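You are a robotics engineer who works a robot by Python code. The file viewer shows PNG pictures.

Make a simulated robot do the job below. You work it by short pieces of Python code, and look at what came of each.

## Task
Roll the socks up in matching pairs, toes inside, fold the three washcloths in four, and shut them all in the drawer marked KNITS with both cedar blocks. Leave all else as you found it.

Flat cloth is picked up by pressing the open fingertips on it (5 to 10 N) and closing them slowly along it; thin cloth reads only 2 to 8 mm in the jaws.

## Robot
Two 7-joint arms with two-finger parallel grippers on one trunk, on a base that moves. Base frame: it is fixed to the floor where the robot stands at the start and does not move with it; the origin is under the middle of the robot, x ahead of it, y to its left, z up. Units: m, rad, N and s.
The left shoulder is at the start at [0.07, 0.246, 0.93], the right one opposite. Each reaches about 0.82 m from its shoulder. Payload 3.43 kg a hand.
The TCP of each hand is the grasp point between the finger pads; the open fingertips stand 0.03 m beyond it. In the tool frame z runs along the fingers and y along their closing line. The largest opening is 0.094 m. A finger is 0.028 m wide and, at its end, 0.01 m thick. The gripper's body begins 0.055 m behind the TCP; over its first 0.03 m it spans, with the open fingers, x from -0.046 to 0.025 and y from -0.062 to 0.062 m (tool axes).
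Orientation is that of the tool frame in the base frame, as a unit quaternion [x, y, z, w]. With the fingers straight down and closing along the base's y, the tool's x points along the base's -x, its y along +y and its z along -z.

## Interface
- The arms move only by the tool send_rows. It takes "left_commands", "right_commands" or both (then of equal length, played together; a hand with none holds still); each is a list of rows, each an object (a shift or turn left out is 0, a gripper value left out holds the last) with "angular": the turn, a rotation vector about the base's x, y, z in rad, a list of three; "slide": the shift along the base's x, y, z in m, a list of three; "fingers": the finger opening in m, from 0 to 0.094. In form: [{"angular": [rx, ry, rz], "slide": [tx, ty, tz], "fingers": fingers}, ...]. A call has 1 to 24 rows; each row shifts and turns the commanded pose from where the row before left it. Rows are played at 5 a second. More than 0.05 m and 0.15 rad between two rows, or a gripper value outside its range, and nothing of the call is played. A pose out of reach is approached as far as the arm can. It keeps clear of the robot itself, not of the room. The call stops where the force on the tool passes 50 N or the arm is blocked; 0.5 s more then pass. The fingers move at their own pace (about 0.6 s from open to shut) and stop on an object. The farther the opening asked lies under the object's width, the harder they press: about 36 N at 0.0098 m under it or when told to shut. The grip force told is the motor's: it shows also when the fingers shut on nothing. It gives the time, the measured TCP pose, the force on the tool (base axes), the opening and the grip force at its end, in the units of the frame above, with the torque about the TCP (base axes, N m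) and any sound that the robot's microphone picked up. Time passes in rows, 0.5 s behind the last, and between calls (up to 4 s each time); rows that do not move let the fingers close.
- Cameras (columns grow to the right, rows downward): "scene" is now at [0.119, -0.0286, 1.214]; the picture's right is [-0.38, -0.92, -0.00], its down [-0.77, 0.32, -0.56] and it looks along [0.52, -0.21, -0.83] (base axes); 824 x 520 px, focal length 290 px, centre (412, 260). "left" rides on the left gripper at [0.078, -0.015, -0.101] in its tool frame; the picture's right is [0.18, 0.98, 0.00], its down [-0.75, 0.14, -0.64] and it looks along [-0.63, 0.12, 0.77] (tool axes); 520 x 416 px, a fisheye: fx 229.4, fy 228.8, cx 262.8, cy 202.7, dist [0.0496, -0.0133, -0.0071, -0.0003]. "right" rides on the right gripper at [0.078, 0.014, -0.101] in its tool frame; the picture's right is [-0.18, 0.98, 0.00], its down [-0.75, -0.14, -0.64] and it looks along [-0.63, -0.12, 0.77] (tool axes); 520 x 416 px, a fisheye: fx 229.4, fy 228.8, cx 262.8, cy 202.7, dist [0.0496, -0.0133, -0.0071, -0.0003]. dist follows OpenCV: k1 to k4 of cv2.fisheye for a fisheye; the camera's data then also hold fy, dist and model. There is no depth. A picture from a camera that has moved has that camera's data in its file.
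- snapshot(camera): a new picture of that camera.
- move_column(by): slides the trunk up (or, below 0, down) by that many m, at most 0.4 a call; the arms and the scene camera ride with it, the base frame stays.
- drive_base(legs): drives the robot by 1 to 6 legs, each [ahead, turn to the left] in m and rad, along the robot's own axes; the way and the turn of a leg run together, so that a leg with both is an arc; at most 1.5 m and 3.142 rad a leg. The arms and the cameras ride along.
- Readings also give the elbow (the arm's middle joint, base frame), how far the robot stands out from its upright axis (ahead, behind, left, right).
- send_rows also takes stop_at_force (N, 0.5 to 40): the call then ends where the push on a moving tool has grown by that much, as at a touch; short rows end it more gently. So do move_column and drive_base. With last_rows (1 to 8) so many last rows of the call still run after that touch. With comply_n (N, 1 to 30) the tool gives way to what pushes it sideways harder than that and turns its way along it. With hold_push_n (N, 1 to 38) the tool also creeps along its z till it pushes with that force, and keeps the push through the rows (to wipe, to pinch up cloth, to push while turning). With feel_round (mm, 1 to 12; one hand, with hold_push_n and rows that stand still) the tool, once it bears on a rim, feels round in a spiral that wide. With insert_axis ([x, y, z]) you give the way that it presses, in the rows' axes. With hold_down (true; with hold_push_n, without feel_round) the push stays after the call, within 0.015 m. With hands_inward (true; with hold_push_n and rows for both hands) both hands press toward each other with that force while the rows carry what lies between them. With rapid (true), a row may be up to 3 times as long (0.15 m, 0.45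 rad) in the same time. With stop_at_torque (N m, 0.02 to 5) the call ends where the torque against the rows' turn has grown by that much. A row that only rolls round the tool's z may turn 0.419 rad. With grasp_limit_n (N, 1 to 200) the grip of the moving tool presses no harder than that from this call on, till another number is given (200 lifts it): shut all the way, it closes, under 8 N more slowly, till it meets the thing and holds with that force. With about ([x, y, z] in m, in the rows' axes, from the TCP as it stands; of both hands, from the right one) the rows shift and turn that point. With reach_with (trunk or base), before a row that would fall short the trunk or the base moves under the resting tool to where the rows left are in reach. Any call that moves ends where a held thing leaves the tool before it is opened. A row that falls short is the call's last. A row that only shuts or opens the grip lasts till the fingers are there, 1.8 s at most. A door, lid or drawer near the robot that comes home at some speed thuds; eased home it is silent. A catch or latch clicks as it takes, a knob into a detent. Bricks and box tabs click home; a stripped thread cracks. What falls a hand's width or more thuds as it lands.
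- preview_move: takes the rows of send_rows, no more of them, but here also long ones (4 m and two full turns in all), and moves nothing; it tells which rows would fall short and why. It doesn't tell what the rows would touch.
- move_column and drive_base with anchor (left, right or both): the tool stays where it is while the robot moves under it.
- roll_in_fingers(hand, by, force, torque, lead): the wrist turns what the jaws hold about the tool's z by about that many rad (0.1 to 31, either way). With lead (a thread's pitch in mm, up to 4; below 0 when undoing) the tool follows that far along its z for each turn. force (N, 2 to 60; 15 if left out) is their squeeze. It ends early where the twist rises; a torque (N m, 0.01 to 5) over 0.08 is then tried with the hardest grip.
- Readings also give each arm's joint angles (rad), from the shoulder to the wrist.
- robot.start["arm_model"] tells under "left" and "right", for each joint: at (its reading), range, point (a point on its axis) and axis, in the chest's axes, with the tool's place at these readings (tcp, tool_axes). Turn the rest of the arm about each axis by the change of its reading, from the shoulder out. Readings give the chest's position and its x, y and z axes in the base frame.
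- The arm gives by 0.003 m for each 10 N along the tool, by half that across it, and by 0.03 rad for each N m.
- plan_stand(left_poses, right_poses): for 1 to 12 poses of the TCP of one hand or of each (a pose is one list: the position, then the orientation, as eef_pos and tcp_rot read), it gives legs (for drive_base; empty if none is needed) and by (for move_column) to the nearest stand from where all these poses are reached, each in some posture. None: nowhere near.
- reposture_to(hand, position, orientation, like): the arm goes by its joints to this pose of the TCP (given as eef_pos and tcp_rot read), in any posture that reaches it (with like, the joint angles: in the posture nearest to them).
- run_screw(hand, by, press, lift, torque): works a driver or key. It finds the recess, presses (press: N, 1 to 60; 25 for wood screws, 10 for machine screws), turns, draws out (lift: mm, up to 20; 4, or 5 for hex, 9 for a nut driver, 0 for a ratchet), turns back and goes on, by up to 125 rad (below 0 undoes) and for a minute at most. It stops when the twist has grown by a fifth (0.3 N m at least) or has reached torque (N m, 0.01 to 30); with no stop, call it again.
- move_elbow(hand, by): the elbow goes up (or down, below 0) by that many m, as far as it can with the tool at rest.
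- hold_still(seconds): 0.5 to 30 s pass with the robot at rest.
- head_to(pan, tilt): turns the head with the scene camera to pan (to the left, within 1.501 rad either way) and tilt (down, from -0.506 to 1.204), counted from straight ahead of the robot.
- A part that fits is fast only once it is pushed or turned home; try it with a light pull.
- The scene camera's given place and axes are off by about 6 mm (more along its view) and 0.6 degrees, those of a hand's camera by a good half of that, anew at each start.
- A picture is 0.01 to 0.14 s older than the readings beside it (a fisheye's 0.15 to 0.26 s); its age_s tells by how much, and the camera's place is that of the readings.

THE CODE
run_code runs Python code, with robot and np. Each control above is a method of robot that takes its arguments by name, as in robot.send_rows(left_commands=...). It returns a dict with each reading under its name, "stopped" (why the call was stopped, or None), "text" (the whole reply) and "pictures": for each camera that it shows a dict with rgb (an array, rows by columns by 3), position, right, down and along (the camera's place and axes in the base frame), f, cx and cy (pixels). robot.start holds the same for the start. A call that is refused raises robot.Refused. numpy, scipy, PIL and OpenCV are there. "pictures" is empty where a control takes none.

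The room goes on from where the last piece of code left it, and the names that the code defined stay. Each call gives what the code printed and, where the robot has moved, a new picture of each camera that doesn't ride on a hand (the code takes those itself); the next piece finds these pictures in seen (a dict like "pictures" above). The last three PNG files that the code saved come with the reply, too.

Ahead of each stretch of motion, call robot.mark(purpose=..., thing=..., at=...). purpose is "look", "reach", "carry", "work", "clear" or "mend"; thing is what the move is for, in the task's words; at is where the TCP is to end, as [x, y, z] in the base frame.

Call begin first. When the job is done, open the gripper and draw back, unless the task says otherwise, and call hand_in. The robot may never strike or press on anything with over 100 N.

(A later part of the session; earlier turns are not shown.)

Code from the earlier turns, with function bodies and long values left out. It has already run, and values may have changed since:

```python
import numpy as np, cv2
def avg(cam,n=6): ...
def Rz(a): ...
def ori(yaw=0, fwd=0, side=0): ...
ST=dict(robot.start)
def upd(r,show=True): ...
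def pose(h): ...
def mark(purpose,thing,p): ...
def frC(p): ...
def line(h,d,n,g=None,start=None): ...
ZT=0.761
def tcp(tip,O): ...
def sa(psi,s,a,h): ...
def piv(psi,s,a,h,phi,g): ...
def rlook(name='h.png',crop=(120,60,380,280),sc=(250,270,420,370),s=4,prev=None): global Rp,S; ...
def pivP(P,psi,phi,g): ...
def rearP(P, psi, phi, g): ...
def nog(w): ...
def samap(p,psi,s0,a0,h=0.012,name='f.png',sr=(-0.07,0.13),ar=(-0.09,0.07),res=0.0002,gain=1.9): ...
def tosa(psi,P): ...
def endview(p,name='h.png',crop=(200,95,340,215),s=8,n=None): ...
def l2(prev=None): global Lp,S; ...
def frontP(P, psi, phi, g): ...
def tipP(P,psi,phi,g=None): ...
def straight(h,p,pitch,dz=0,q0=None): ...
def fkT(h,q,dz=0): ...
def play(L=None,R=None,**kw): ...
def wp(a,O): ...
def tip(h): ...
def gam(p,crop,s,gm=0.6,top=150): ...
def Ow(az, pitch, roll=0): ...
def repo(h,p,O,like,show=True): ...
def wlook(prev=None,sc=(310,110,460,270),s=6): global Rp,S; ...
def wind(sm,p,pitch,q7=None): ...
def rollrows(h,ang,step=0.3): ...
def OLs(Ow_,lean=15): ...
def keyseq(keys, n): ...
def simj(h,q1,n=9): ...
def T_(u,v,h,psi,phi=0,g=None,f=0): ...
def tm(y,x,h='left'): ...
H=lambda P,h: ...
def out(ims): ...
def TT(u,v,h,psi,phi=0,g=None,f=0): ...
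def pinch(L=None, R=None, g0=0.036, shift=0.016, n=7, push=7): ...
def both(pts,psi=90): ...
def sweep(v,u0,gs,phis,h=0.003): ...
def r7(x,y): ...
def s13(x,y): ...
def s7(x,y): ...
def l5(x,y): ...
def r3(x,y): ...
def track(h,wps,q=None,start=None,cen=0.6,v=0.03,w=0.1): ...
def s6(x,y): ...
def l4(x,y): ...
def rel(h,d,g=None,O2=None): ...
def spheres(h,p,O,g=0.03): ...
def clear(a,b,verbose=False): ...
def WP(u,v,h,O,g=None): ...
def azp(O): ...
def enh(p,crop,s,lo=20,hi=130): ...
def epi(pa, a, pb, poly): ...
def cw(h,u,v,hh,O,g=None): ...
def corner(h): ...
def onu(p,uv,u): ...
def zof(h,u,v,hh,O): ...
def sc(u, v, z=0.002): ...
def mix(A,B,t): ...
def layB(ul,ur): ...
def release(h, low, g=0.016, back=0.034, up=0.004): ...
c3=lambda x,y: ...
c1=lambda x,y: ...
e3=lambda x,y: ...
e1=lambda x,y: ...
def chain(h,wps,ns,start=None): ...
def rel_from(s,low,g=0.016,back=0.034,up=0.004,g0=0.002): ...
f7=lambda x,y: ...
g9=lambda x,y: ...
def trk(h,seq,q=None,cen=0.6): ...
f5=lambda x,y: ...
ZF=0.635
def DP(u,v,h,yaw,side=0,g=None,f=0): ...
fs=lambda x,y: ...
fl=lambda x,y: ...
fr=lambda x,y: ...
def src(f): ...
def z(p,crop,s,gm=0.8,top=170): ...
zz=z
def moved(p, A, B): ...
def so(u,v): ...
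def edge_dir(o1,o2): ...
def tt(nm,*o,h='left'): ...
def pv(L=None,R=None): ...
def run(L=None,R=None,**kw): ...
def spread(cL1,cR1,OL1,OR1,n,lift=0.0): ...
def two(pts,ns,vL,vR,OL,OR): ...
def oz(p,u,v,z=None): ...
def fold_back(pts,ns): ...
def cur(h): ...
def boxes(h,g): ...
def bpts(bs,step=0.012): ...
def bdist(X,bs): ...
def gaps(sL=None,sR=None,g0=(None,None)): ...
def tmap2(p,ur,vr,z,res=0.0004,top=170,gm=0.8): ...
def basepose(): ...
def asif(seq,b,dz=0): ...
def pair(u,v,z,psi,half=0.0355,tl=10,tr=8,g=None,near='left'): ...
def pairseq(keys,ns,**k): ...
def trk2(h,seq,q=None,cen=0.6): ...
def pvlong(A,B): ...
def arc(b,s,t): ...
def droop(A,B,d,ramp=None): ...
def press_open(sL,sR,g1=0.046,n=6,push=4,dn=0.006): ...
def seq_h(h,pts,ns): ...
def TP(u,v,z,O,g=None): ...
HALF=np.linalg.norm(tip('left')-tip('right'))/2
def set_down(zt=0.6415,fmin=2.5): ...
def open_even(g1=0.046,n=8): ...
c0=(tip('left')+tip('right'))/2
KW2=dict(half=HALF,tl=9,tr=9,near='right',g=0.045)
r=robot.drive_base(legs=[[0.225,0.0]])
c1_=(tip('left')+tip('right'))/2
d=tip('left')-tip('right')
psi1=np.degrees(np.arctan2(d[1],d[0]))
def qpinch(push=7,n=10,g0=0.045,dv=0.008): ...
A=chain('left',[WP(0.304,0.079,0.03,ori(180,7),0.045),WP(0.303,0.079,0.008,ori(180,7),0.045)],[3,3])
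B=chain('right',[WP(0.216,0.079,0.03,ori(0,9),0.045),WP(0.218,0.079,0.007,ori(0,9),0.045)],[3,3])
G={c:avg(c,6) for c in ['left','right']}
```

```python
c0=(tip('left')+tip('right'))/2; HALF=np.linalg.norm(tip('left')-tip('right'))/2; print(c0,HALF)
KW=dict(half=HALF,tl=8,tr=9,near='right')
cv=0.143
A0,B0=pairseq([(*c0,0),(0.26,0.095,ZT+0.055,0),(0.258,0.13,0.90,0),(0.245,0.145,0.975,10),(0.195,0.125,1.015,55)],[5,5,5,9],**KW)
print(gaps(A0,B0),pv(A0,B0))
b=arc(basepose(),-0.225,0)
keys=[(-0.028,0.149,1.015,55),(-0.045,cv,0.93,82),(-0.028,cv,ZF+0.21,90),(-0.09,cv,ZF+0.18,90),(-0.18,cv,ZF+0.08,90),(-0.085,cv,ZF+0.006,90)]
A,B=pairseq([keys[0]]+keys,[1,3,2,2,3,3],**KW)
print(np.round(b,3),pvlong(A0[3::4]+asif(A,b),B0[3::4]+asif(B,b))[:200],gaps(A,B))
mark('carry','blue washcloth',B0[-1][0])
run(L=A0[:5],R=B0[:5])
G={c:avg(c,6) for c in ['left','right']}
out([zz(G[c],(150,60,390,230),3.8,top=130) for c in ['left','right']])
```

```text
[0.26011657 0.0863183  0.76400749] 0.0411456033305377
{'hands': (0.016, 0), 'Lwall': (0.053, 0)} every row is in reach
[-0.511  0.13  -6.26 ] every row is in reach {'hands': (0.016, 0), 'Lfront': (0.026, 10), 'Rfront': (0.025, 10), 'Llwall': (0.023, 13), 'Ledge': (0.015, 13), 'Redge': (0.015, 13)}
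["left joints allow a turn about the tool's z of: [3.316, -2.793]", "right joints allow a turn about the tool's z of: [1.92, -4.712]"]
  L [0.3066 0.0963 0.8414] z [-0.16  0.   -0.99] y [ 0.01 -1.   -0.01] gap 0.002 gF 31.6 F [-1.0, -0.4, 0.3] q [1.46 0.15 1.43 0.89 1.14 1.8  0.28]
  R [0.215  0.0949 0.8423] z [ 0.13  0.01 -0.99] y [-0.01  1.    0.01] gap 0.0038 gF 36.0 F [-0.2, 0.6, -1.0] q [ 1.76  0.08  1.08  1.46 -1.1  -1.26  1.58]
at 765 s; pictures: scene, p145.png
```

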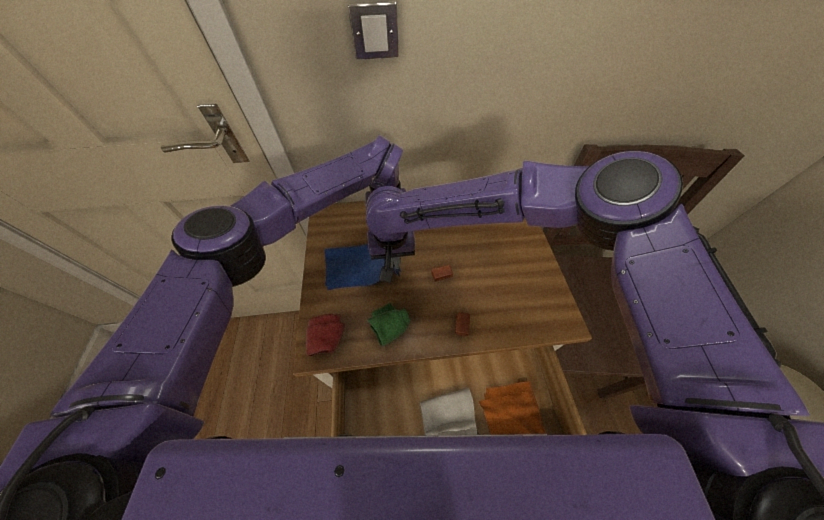

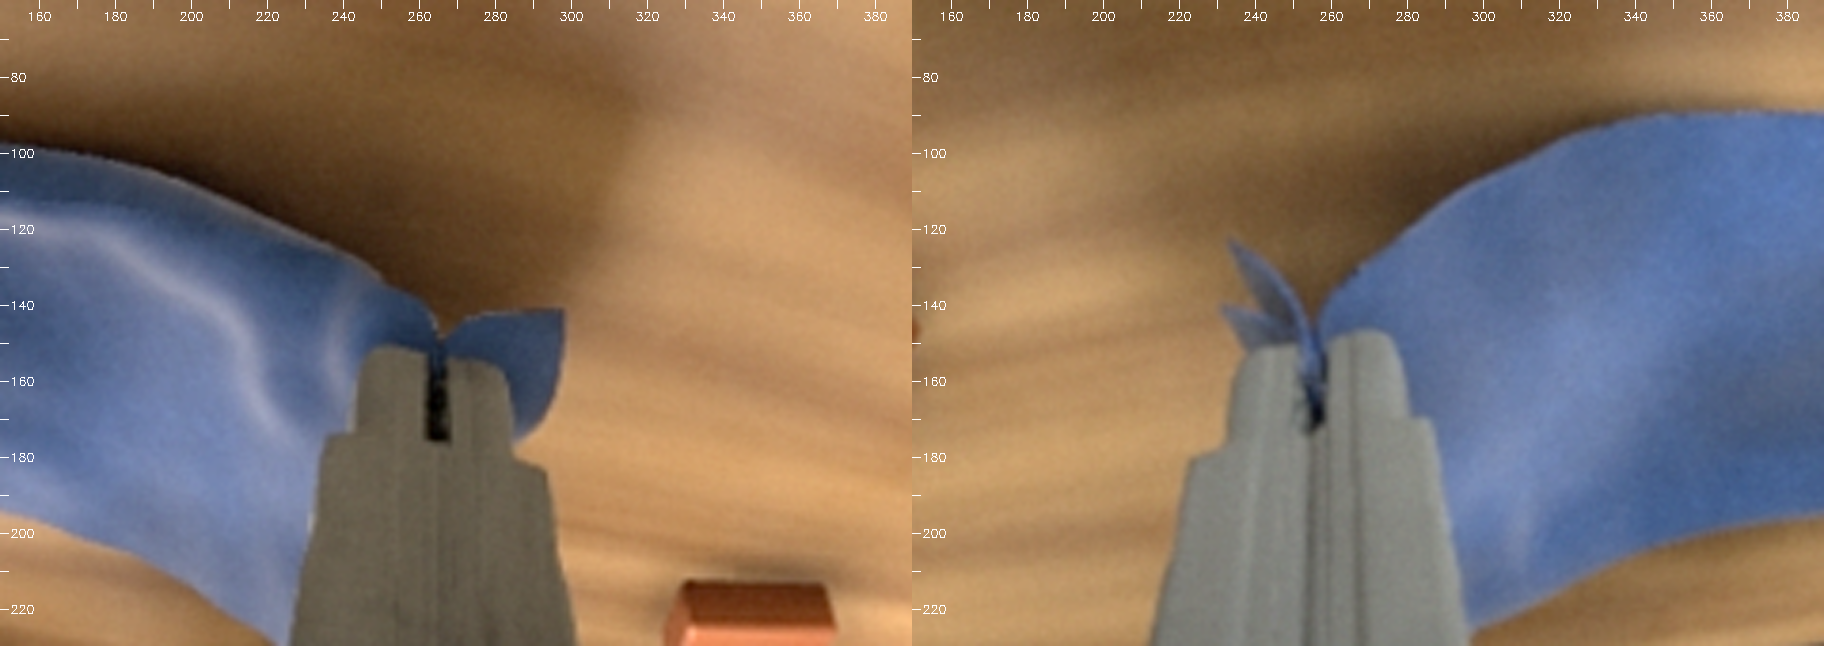

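```python
run(L=A0[5:],R=B0[5:],show=False)
mark('carry','blue washcloth',np.array([-0.03,0.15,1.045]))
r=robot.drive_base(legs=[[-0.225,0.0]])
upd(r); print(r['stopped'],basepose())
c1_=(tip('left')+tip('right'))/2; d=tip('left')-tip('right'); psi1=np.degrees(np.arctan2(d[1],d[0])); print(c1_,psi1)
```

```text
L [-0.0083  0.1885  1.0446] z [-0.08 -0.13 -0.99] y [ 0.82 -0.57  0.  ] gap 0.002 gF 31.6 F [-0.8, -0.6, 0.5] q [1.72 0.67 1.66 1.66 1.16 2.05 1.41]
  R [-0.0603  0.1145  1.0446] z [ 0.08  0.11 -0.99] y [-0.82  0.58 -0.  ] gap 0.0038 gF 36.0 F [-0.9, 0.8, -0.9] q [ 1.92  0.32  1.49  1.67 -0.75 -1.72  0.81]
None (np.float64(-0.5152461012635099), np.float64(0.1288538130314851), np.float64(-6.260112316031908))
[-0.0343619   0.15121032  1.01492416] 54.81651270961458
at 772 s; pictures: scene
```

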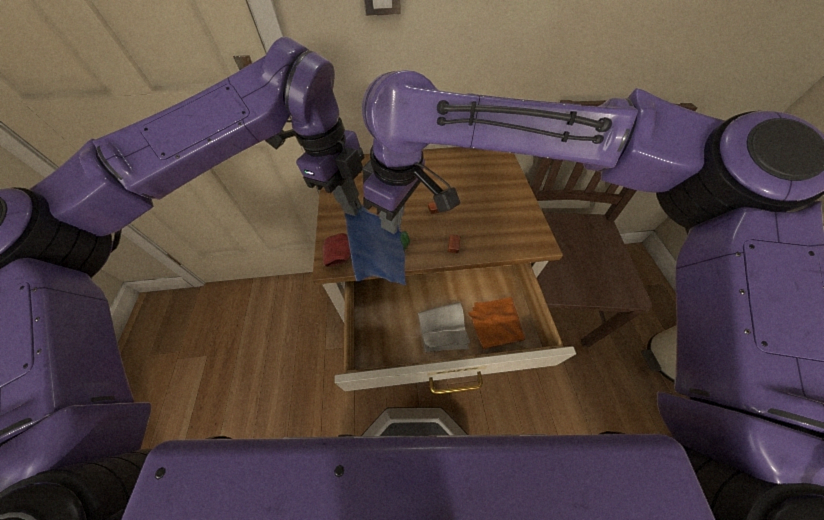

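```python
G={c:avg(c,8) for c in ['scene','left','right']}
out([zz(G['scene'],(340,200,440,320),7,top=130),zz(G['left'],(200,20,330,180),5,top=130),zz(G['right'],(200,20,330,180),5,top=130)])
```

```text
at 774 s; pictures: p146.png
```

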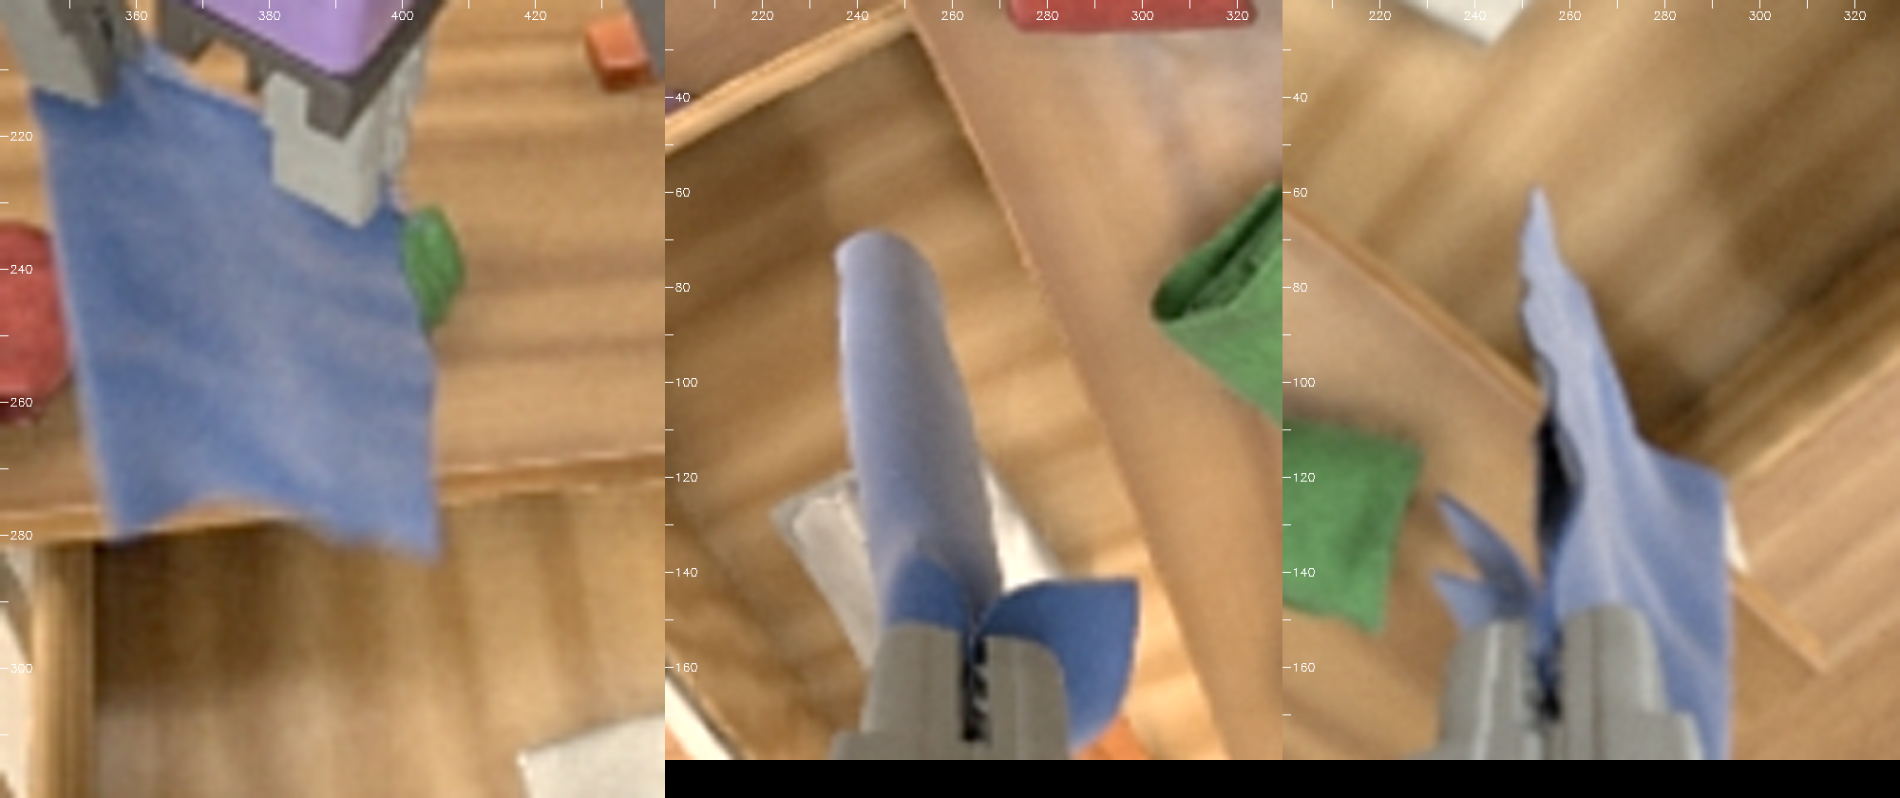

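```python
for cam,a,b in [('right',(253,58),(405,284)),('left',(236,72),(356,281.5)),('right',(292,120),(356,281.5))]:
    X=tt('bc',(G[cam],*a),(G['scene'],*so(*b)),h=cam); print('  pair frame',(Rz(-psi1)@(X-c1_)).round(3))
tt('bc',(G['left'],236,72),(G['right'],292,120))
cv=0.143
keys=[(*c1_,psi1),(-0.045,cv+0.003,0.945,78),(-0.034,cv,0.885,90),(-0.022,cv,ZF+0.213,94)]
A,B=pairseq(keys,[7,5,5],**KW); A,B=droop(A,B,-0.005,10)
print(gaps(A,B))
mark('carry','blue washcloth',B[-1][0])
run(L=A,R=B)
```

```text
bc [-0.0698  0.095   0.8155] [0.002, 0.002] from other tip 0.226 tool [ 0.053 -0.003  0.194]
  pair frame [-0.066 -0.003 -0.199]
bc [-0.047   0.2083  0.8131] [0.0028, 0.0028] from other tip 0.221 tool [ 0.03  -0.044  0.199]
  pair frame [ 0.039  0.043 -0.202]
bc [-0.0355  0.214   0.7894] [0.0009, 0.0009] from other tip 0.229 tool [-0.06   0.038  0.236]
  pair frame [ 0.051  0.037 -0.226]
bc [-0.0441  0.2039  0.8122] [0.0026, 0.0026] from other tip 0.221 tool [ 0.028 -0.039  0.201]
{'hands': (0.016, 0)}
["left joints allow a turn about the tool's z of: [5.411, -1.571]", "right joints allow a turn about the tool's z of: [4.014, -2.967]"]
  L [-0.024   0.1881  0.8796] z [ 0.01 -0.16 -0.99] y [ 1.    0.07 -0.  ] gap 0.002 gF 31.6 F [-1.3, -0.7, -0.4] q [1.34 0.76 1.67 1.86 0.93 1.69 2.32]
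  R [-0.018   0.0978  0.8747] z [-0.01  0.14 -0.99] y [-1.   -0.07 -0.  ] gap 0.0038 gF 36.4 F [-0.6, 1.0, -0.7] q [ 1.48  0.3   1.5   1.5  -1.1  -1.61 -0.07]
at 778 s; pictures: scene
```

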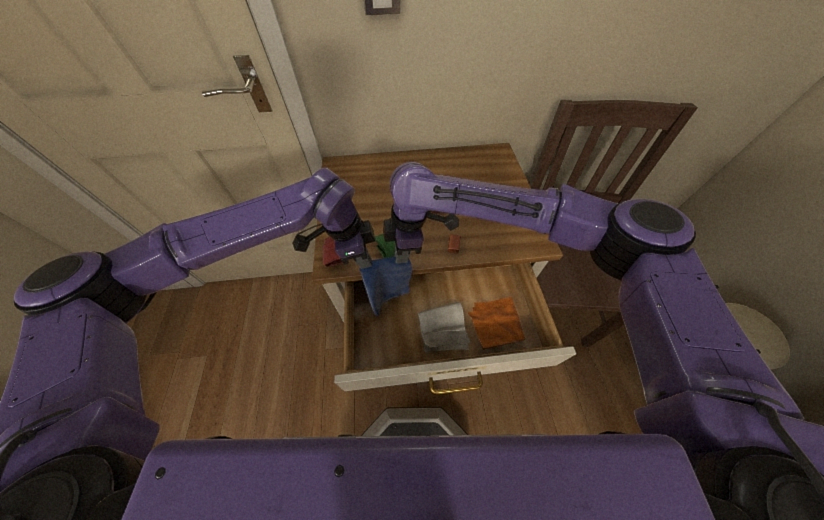

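```python
G={c:avg(c,8) for c in ['scene','left','right']}
out([zz(G['left'],(180,0,360,200),4,top=120),zz(G['right'],(170,0,350,200),4,top=120),zz(G['scene'],(335,240,435,360),5,top=120)])
```

```text
at 779 s; pictures: p147.png
```

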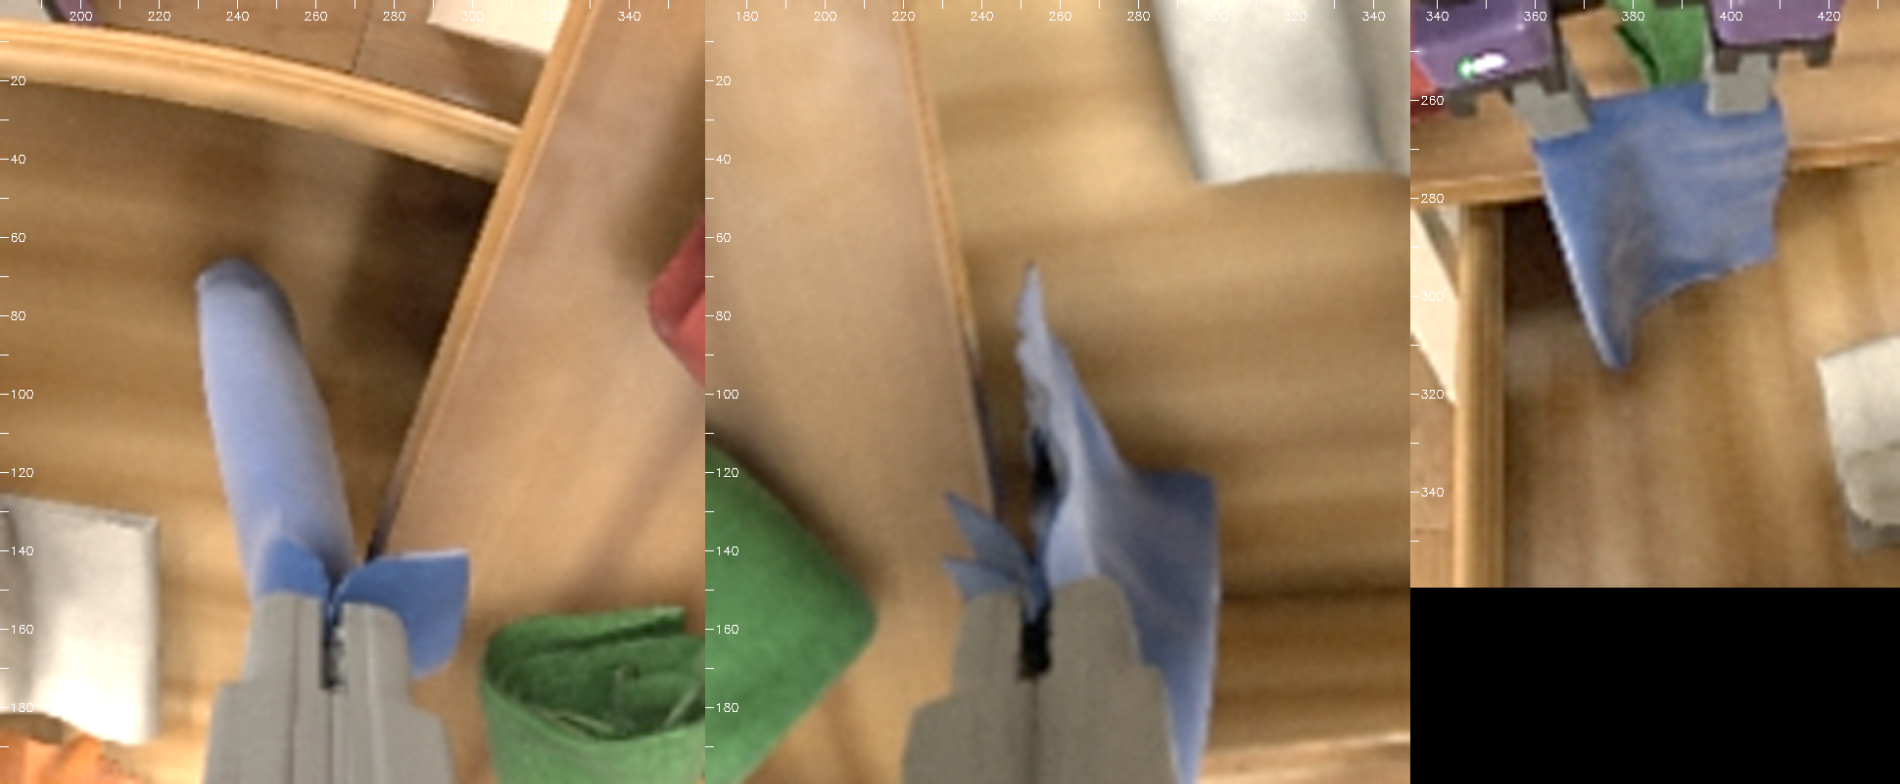

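```python
keys=[(-0.022,cv,ZF+0.213,94),(-0.022,cv,ZF+0.197,87),(-0.105,cv,ZF+0.186,86),(-0.138,cv,ZF+0.168,88)]
A,B=pairseq(keys,[4,11,5],**KW); A,B=droop(A,B,-0.003)
print(gaps(A,B))
mark('work','blue washcloth',B[-1][0])
run(L=A,R=B,show=False)
G={c:avg(c,6) for c in ['scene','left','right']}
out([tmap2(G[c],(-0.2,0.02),(0.03,0.25),ZF+0.004,res=0.0004,top=110) for c in ['scene','left','right']])
```

```text
{'hands': (0.017, 19)}
at 783 s; pictures: scene, p148.png
```

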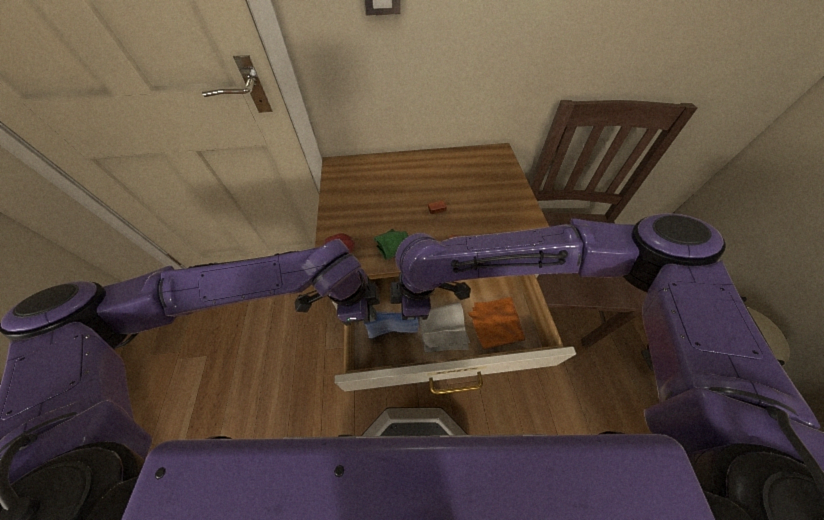

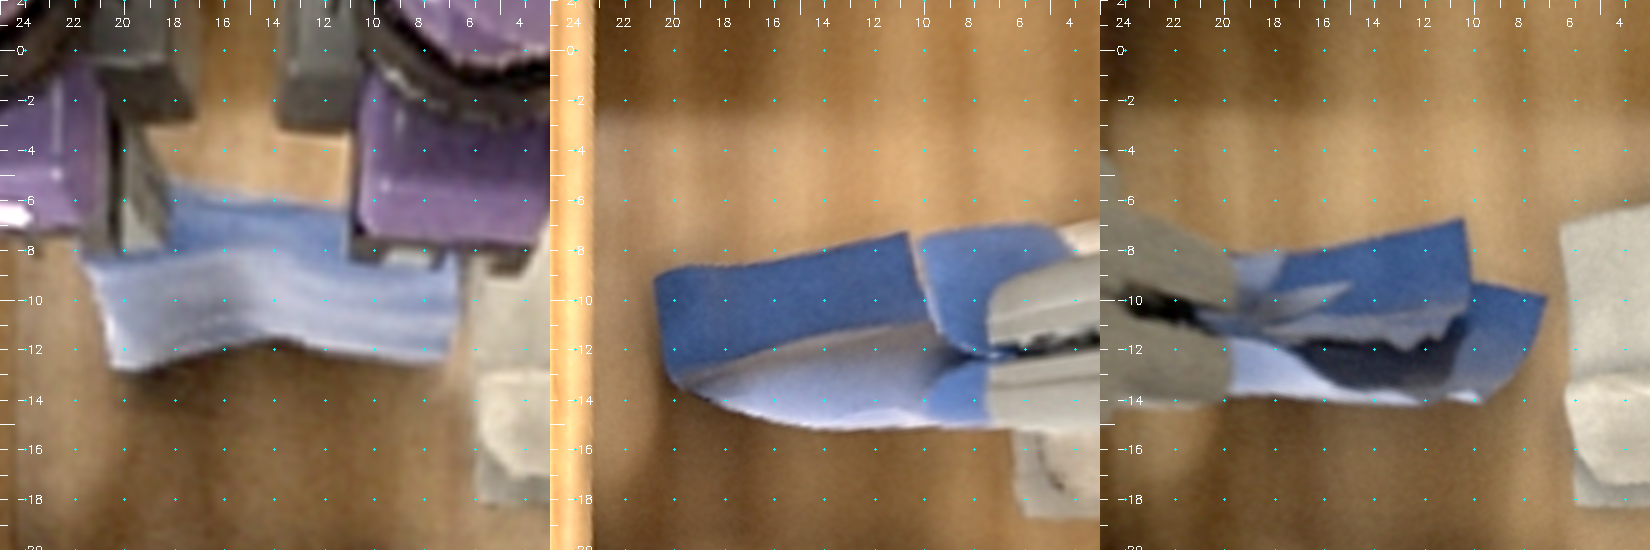

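```python
def pair2(u,v,z,psi,sl=0,sr=0,dr=0.0,g=None):
    M=Rz(psi); c=np.array([u,v,z])
    OL_=M@ori(180,KW['tl'],sl); OR_=M@ori(0,KW['tr'],-sr)
    a=c+M@np.array([HALF,0,dr/2]); b=c+M@np.array([-HALF,0,-dr/2])
    return (tcp(a,OL_),OL_,g),(tcp(b,OR_),OR_,g)
def pairseq2(keys,ns):
    A=[];B=[]
    for (k0,k1),n in zip(zip(keys[:-1],keys[1:]),ns):
        for i in range(1,n+1):
            a,b=pair2(*(np.array(k0,float)+(np.array(k1,float)-np.array(k0,float))*i/n)); A.append(a);B.append(b)
    return A,B
keys=[(-0.138,cv,ZF+0.168,88,0,0,0.003),(-0.11,cv,ZF+0.205,88,8,2,0.003),(-0.07,cv,ZF+0.222,87,18,5,0.003),(-0.034,cv,ZF+0.214,86,22,6,0.003)]
A,B=pairseq2(keys,[5,5,6]); print(A[-1][1][:,2],B[-1][1][:,2],gaps(A,B))
mark('mend','blue washcloth',B[-1][0])
run(L=A,R=B)
```

```text
[ 0.36034908 -0.16471101 -0.91816057] [ 0.11390237  0.14885163 -0.98227768] {'hands': (0.016, 0)}
["left joints allow a turn about the tool's z of: [6.283, -1.396]", "right joints allow a turn about the tool's z of: [3.84, -3.142]"]
  L [-0.0422  0.1892  0.8775] z [ 0.36 -0.16 -0.92] y [ 0.93 -0.06  0.37] gap 0.002 gF 31.6 F [-0.5, -0.5, -0.3] q [1.32 0.86 1.59 2.16 0.54 1.55 2.49]
  R [-0.0397  0.0977  0.8775] z [ 0.11  0.14 -0.98] y [-0.99  0.07 -0.1 ] gap 0.0038 gF 36.0 F [-0.6, 1.2, -0.7] q [ 1.51  0.37  1.46  1.7  -1.25 -1.51  0.17]
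at 787 s; pictures: scene
```

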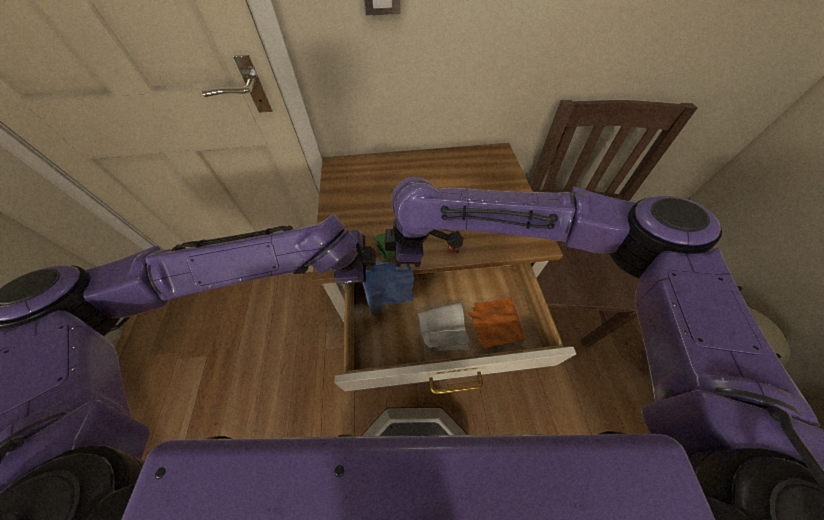

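```python
G={c:avg(c,8) for c in ['scene','left','right']}
out([zz(G['left'],(140,0,320,200),4,top=120),zz(G['right'],(190,0,370,200),4,top=120),zz(G['scene'],(335,240,435,360),5,top=120)])
```

```text
at 787 s; pictures: p149.png
```

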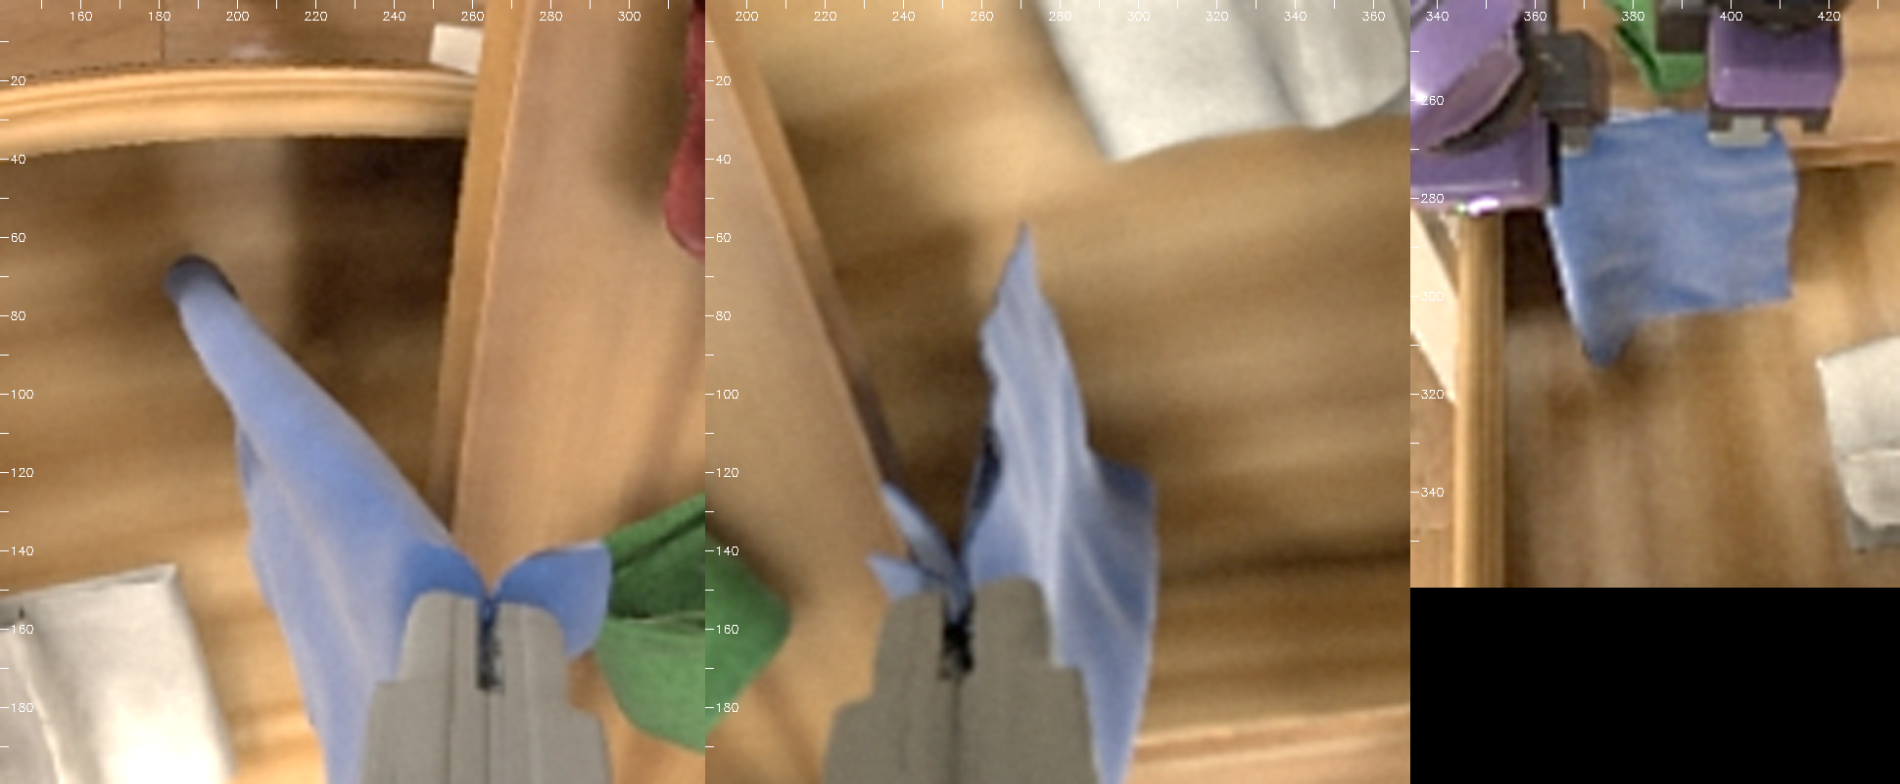

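```python
X=tt('outer',(G['right'],271,56),(G['scene'],*so(412.5,300)),h='right')
tt('fold',(G['left'],186,68),(G['scene'],*so(373,314)),h='left')
for zq in (0.64,0.655,0.67): print(zq,oz(G['right'],259.5,83,zq),oz(G['right'],271,56,zq))
out([zz(G['right'],(235,45,315,145),9,top=100),zz(G['left'],(170,50,260,180),7,top=100)])
```

```text
outer [-0.041   0.0752  0.6647] [0.0006, 0.0006] from other tip 0.215 tool [0.054 0.02  0.176]
fold [-0.0624  0.1909  0.6432] [0.0009, 0.0009] from other tip 0.225 tool [ 0.029 -0.106  0.178]
0.64 [-0.0136  0.1154  0.64  ] [-0.039   0.0802  0.64  ]
0.655 [-0.0162  0.1105  0.655 ] [-0.0404  0.0768  0.655 ]
0.67 [-0.0187  0.1055  0.67  ] [-0.0418  0.0735  0.67  ]
at 787 s; pictures: p150.png
```

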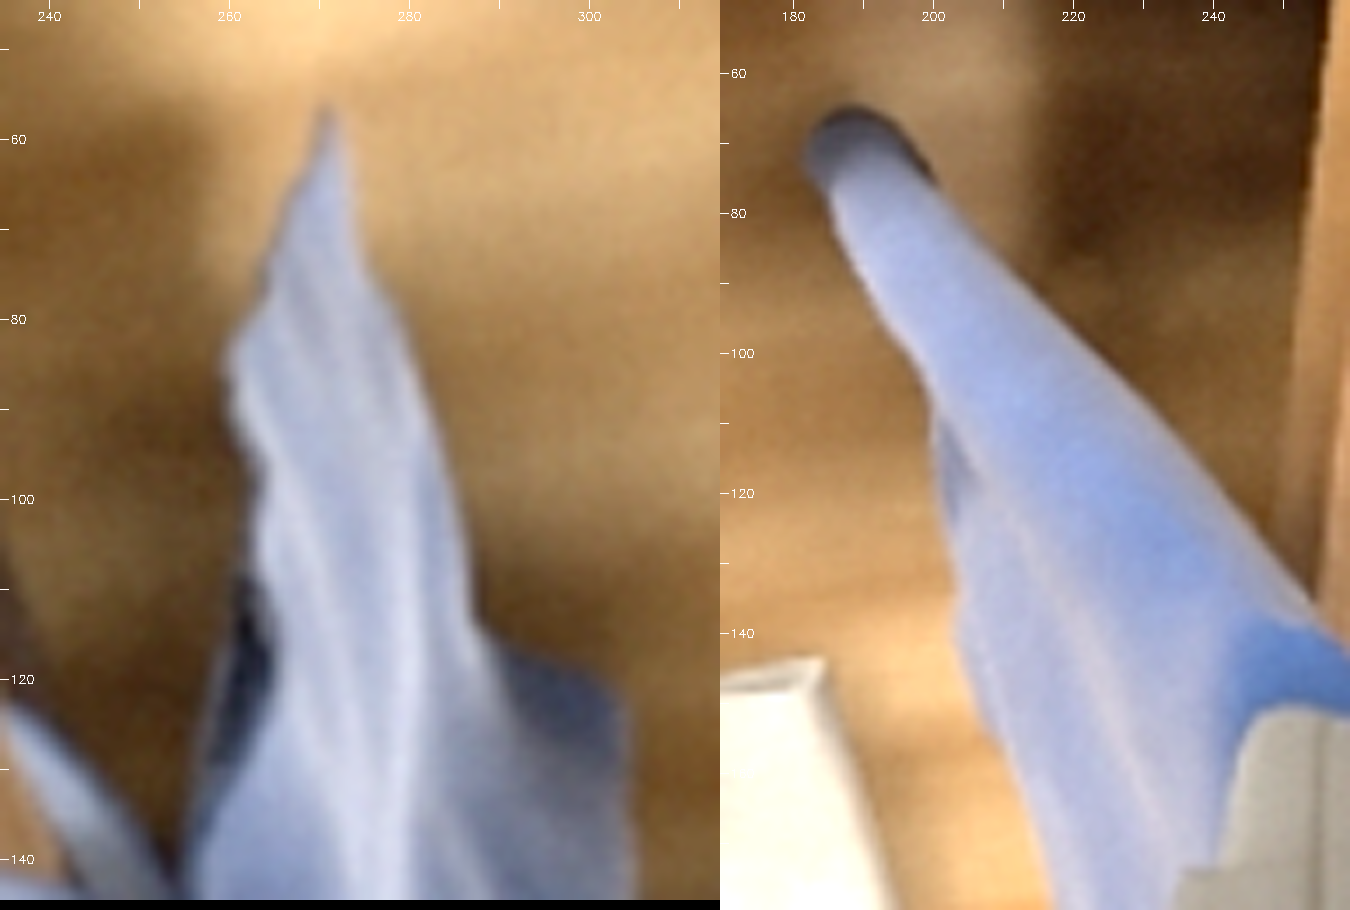

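```python
keys=[(-0.034,cv,ZF+0.214,86,22,6,0.003),(-0.034,cv-0.008,ZF+0.198,84,18,6,0.008),(-0.065,cv+0.006,ZF+0.191,84,14,6,0.008),(-0.10,cv+0.008,ZF+0.178,86,10,4,0.005),(-0.128,cv+0.005,ZF+0.158,88,5,2,0.004),(-0.192,cv+0.002,ZF+0.086,90,0,0,0.003)]
A,B=pairseq2(keys,[3,4,5,4,8]); print(gaps(A,B))
mark('work','blue washcloth',B[-1][0])
run(L=A,R=B)
G={c:avg(c,6) for c in ['scene','left','right']}
out([tmap2(G[c],(-0.24,0.0),(0.03,0.25),ZF+0.004,res=0.0004,top=110) for c in ['scene','left','right']])
```

```text
{'hands': (0.016, 0), 'Lfront': (0.015, 23), 'Rfront': (0.013, 23), 'Llwall': (0.044, 23)}
["left joints allow a turn about the tool's z of: [6.283, -1.396]", "right joints allow a turn about the tool's z of: [2.618, -3.316]"]
  L [-0.1926  0.1905  0.7528] z [-0.   -0.14 -0.99] y [ 1. -0.  0.] gap 0.002 gF 31.3 F [-0.1, -0.9, 0.3] q [1.03 0.85 1.45 2.24 0.52 1.5  2.71]
  R [-0.1923  0.099   0.7493] z [ 0.    0.16 -0.99] y [-1.  0. -0.] gap 0.0038 gF 36.3 F [0.0, 2.1, -0.3] q [ 1.27  0.44  1.26  2.   -1.64 -1.35  0.36]
at 793 s; pictures: scene, p151.png
```

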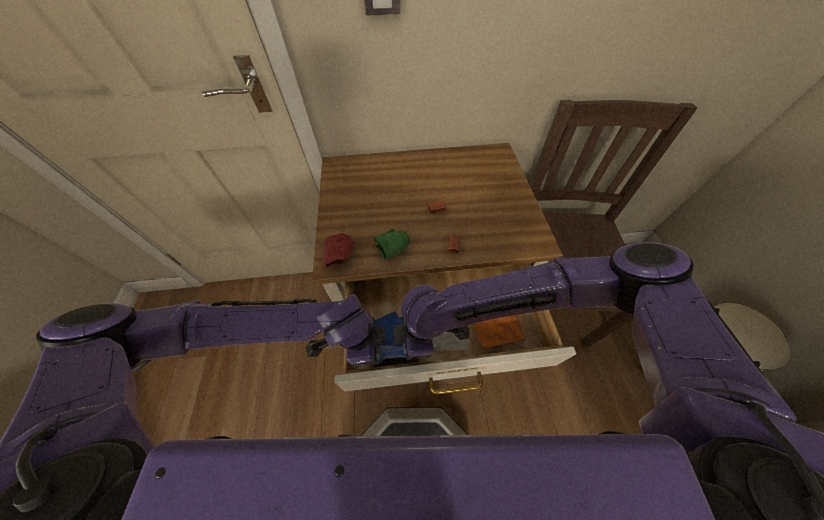

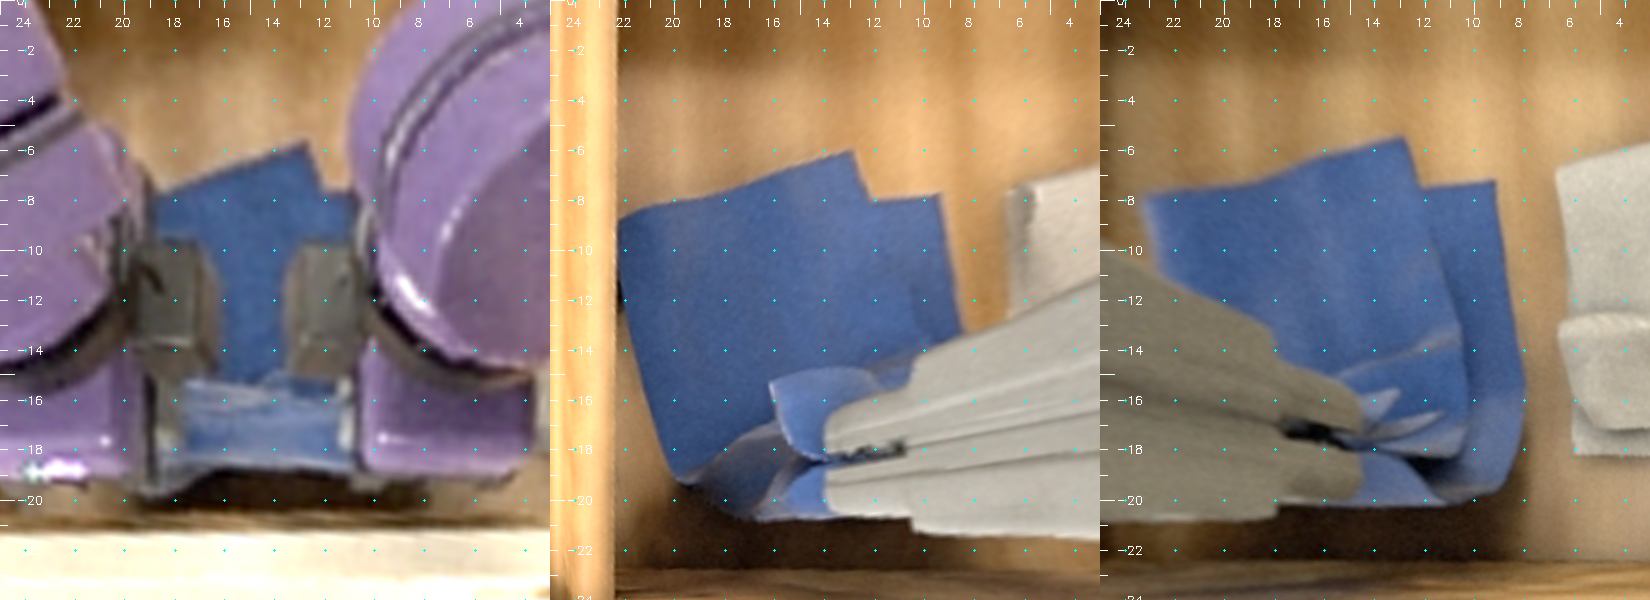

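```python
def pair3(u,v,z,psi,tl,tr,dr=0.0,g=None):
    M=Rz(psi); c=np.array([u,v,z]); OL_=M@ori(180,tl); OR_=M@ori(0,tr)
    return (tcp(c+M@np.array([HALF,0,dr/2]),OL_),OL_,g),(tcp(c+M@np.array([-HALF,0,-dr/2]),OR_),OR_,g)
def pairseq3(keys,ns,g=None):
    A=[];B=[]
    for (k0,k1),n in zip(zip(keys[:-1],keys[1:]),ns):
        for i in range(1,n+1):
            a,b=pair3(*(np.array(k0,float)+(np.array(k1,float)-np.array(k0,float))*i/n),g=g); A.append(a);B.append(b)
    return A,B
keys=[(-0.192,0.145,ZF+0.086,90,8,9,0.003),(-0.168,0.147,ZF+0.075,83,7,10,0.002),(-0.14,0.151,ZF+0.06,81,6,11,0),(-0.116,0.155,ZF+0.044,81,5,12,0),(-0.104,0.157,ZF+0.033,81,5,12,0),(-0.108,0.156,ZF+0.018,81,5,12,0)]
A,B=pairseq3(keys,[4,3,3,2,3]); print(tip('left'),A[-1][0],B[-1][0])
A_,B_=pairseq3([keys[-1],(-0.108,0.156,ZF+0.006,81,5,12,0)],[2],g=0.046)
print(gaps(A+A_,B+B_),pv(A,B))
```

```text
[-0.19261363  0.18636679  0.72308475] [-0.10115438  0.19922151  0.68288584] [-0.11541233  0.10920041  0.68234443]
{'hands': (0.016, 1), 'Lfront': (0.022, 0), 'Rfront': (0.017, 0), 'Llwall': (0.007, 16), 'Ledge': (0.025, 11), 'Redge': (0.039, 11)} every row is in reach
at 793 s; pictures: scene
```

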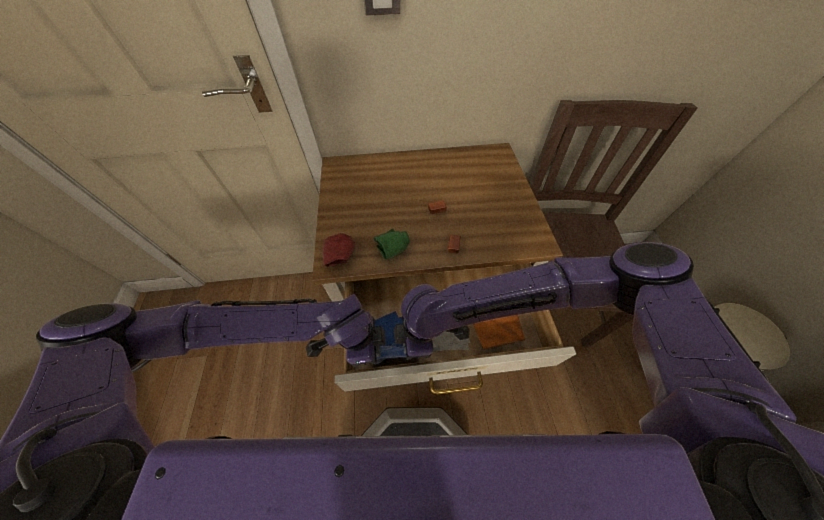

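```python
keys=[(-0.192,0.145,ZF+0.086,90,8,9,0.003),(-0.168,0.146,ZF+0.075,94,7,10,0.002),(-0.14,0.149,ZF+0.06,97,5,12,0),(-0.116,0.153,ZF+0.044,98,4,13,0),(-0.103,0.155,ZF+0.033,98,4,13,0),(-0.106,0.154,ZF+0.018,98,4,13,0)]
A,B=pairseq3(keys,[4,3,3,2,3])
A_,B_=pairseq3([keys[-1],(-0.106,0.154,ZF+0.006,98,4,13,0)],[2],g=0.046)
print(gaps(A+A_,B+B_))
mark('work','blue washcloth',B[-1][0])
run(L=A,R=B)
G={c:avg(c,8) for c in ['left','right']}
out([tmap2(G[c],(-0.24,0.0),(0.03,0.25),ZF+0.004,res=0.0003,top=110) for c in ['left','right']])
```

```text
{'hands': (0.016, 1), 'Lfront': (0.019, 0), 'Rfront': (0.02, 0), 'Llwall': (0.011, 16), 'Ledge': (0.036, 11), 'Redge': (0.022, 13)}
["left joints allow a turn about the tool's z of: [6.283, -1.222]", "right joints allow a turn about the tool's z of: [3.142, -2.618]"]
  L [-0.112   0.1968  0.6829] z [ 0.01 -0.07 -1.  ] y [0.99 0.14 0.  ] gap 0.002 gF 31.7 F [0.4, -1.0, 0.8] q [0.98 0.71 1.48 1.84 0.59 1.4  2.67]
  R [-0.0993  0.1069  0.682 ] z [-0.03  0.22 -0.97] y [-0.99 -0.14 -0.  ] gap 0.0035 gF 35.9 F [-0.3, 0.9, -1.2] q [ 1.14  0.32  1.32  1.51 -1.54 -1.16 -0.23]
at 796 s; pictures: scene, p152.png
```

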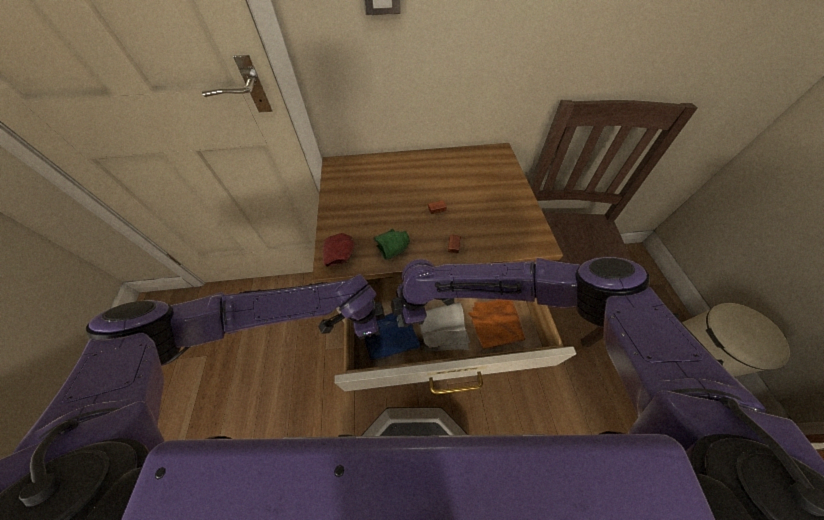

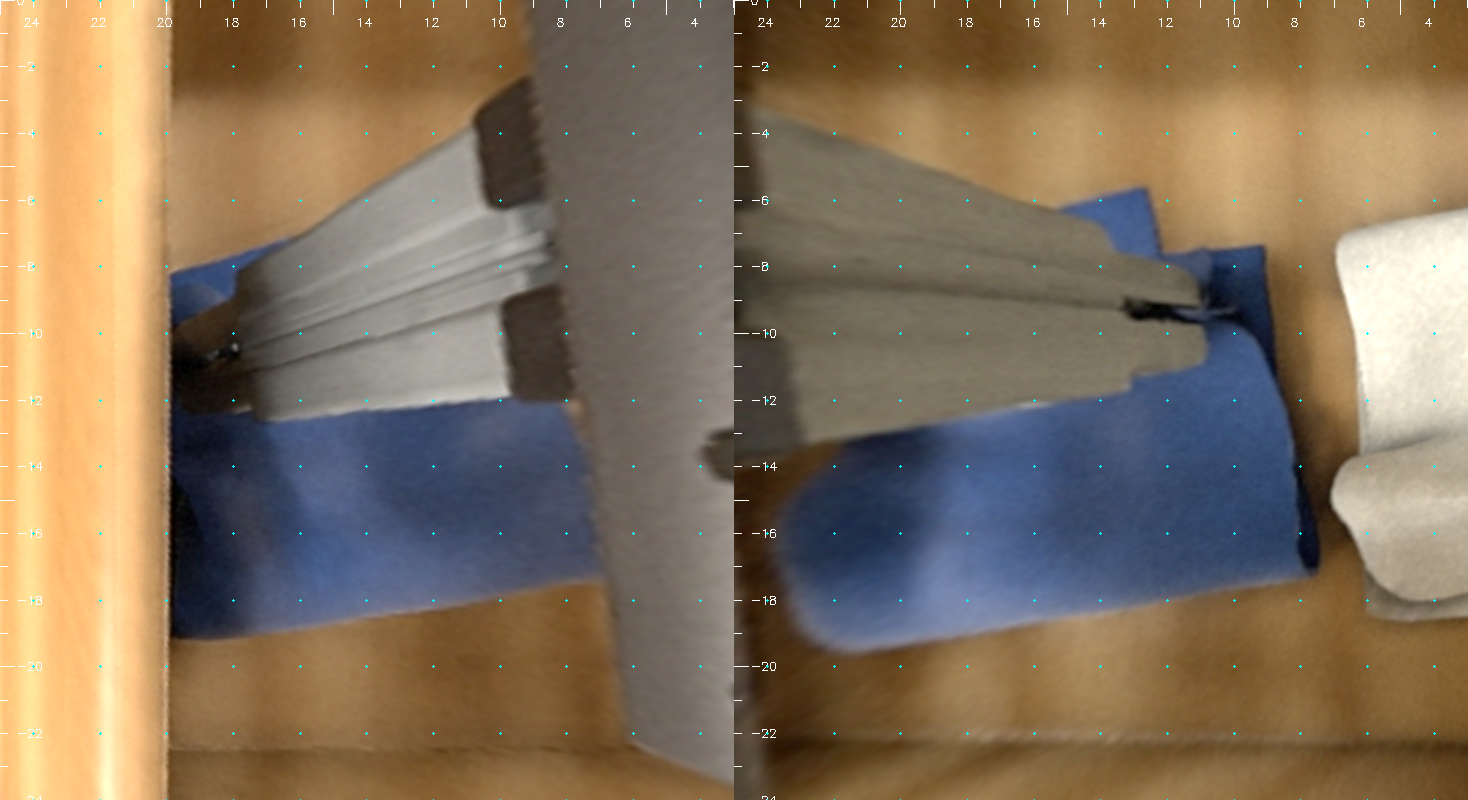

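```python
yv=Rz(98)@np.array([0,-1,0]); print(yv)
mark('work','blue washcloth',pose('right')[0]-np.array([0,0,0.012]))
A=line('left',tuple(-0.008*yv+np.array([0,0,0.6398-tip('left')[2]])),3); B=line('right',tuple(-0.008*yv+np.array([0,0,0.6412-tip('right')[2]])),3)
play(L=A,R=B,show=False)
for k in range(2):
    f=[ST[h+'_wrist_force'][2] for h in ('left','right')]; print(f,tip('left')[2].round(4),tip('right')[2].round(4),ST['left_ft_torque'])
    if min(f)>=2.5: break
    play(L=line('left',(0,0,-0.0018*(f[0]<2.5)),1),R=line('right',(0,0,-0.0018*(f[1]<2.5)),1),show=False)
n=6
S=[[(pose(h)[0]+(0.008*yv+np.array([0,0,-0.0012]))*(i+1)/n,pose(h)[1],g) for i,g in enumerate(np.linspace(0.004,0.046,n+1)[1:])] for h in ('left','right')]
play(L=S[0],R=S[1])
G={c:avg(c,8) for c in ['left','right']}
out([tmap2(G[c],(-0.24,0.0),(0.03,0.25),ZF+0.004,res=0.0003,top=110) for c in ['left','right']])
```

```text
[0.99026807 0.1391731  0.        ]
[2.7, 2.4] 0.6405 0.642 [-0.05, -0.09, -0.04]
[1.9, 5.0] 0.6406 0.6417 [-0.02, -0.16, -0.04]
["left joints allow a turn about the tool's z of: [6.283, -1.222]", "right joints allow a turn about the tool's z of: [3.142, -2.618]"]
  L [-0.1136  0.1965  0.6695] z [ 0.01 -0.07 -1.  ] y [ 0.99  0.14 -0.  ] gap 0.0449 gF 0.0 F [-2.5, -0.5, 7.8] q [0.96 0.69 1.47 1.8  0.59 1.37 2.67]
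  R [-0.1     0.1065  0.67  ] z [-0.03  0.22 -0.97] y [-0.99 -0.14 -0.  ] gap 0.0458 gF 0.1 F [0.0, 0.5, 6.6] q [ 1.11  0.3   1.32  1.47 -1.56 -1.14 -0.25]
at 800 s; pictures: scene, p153.png
```

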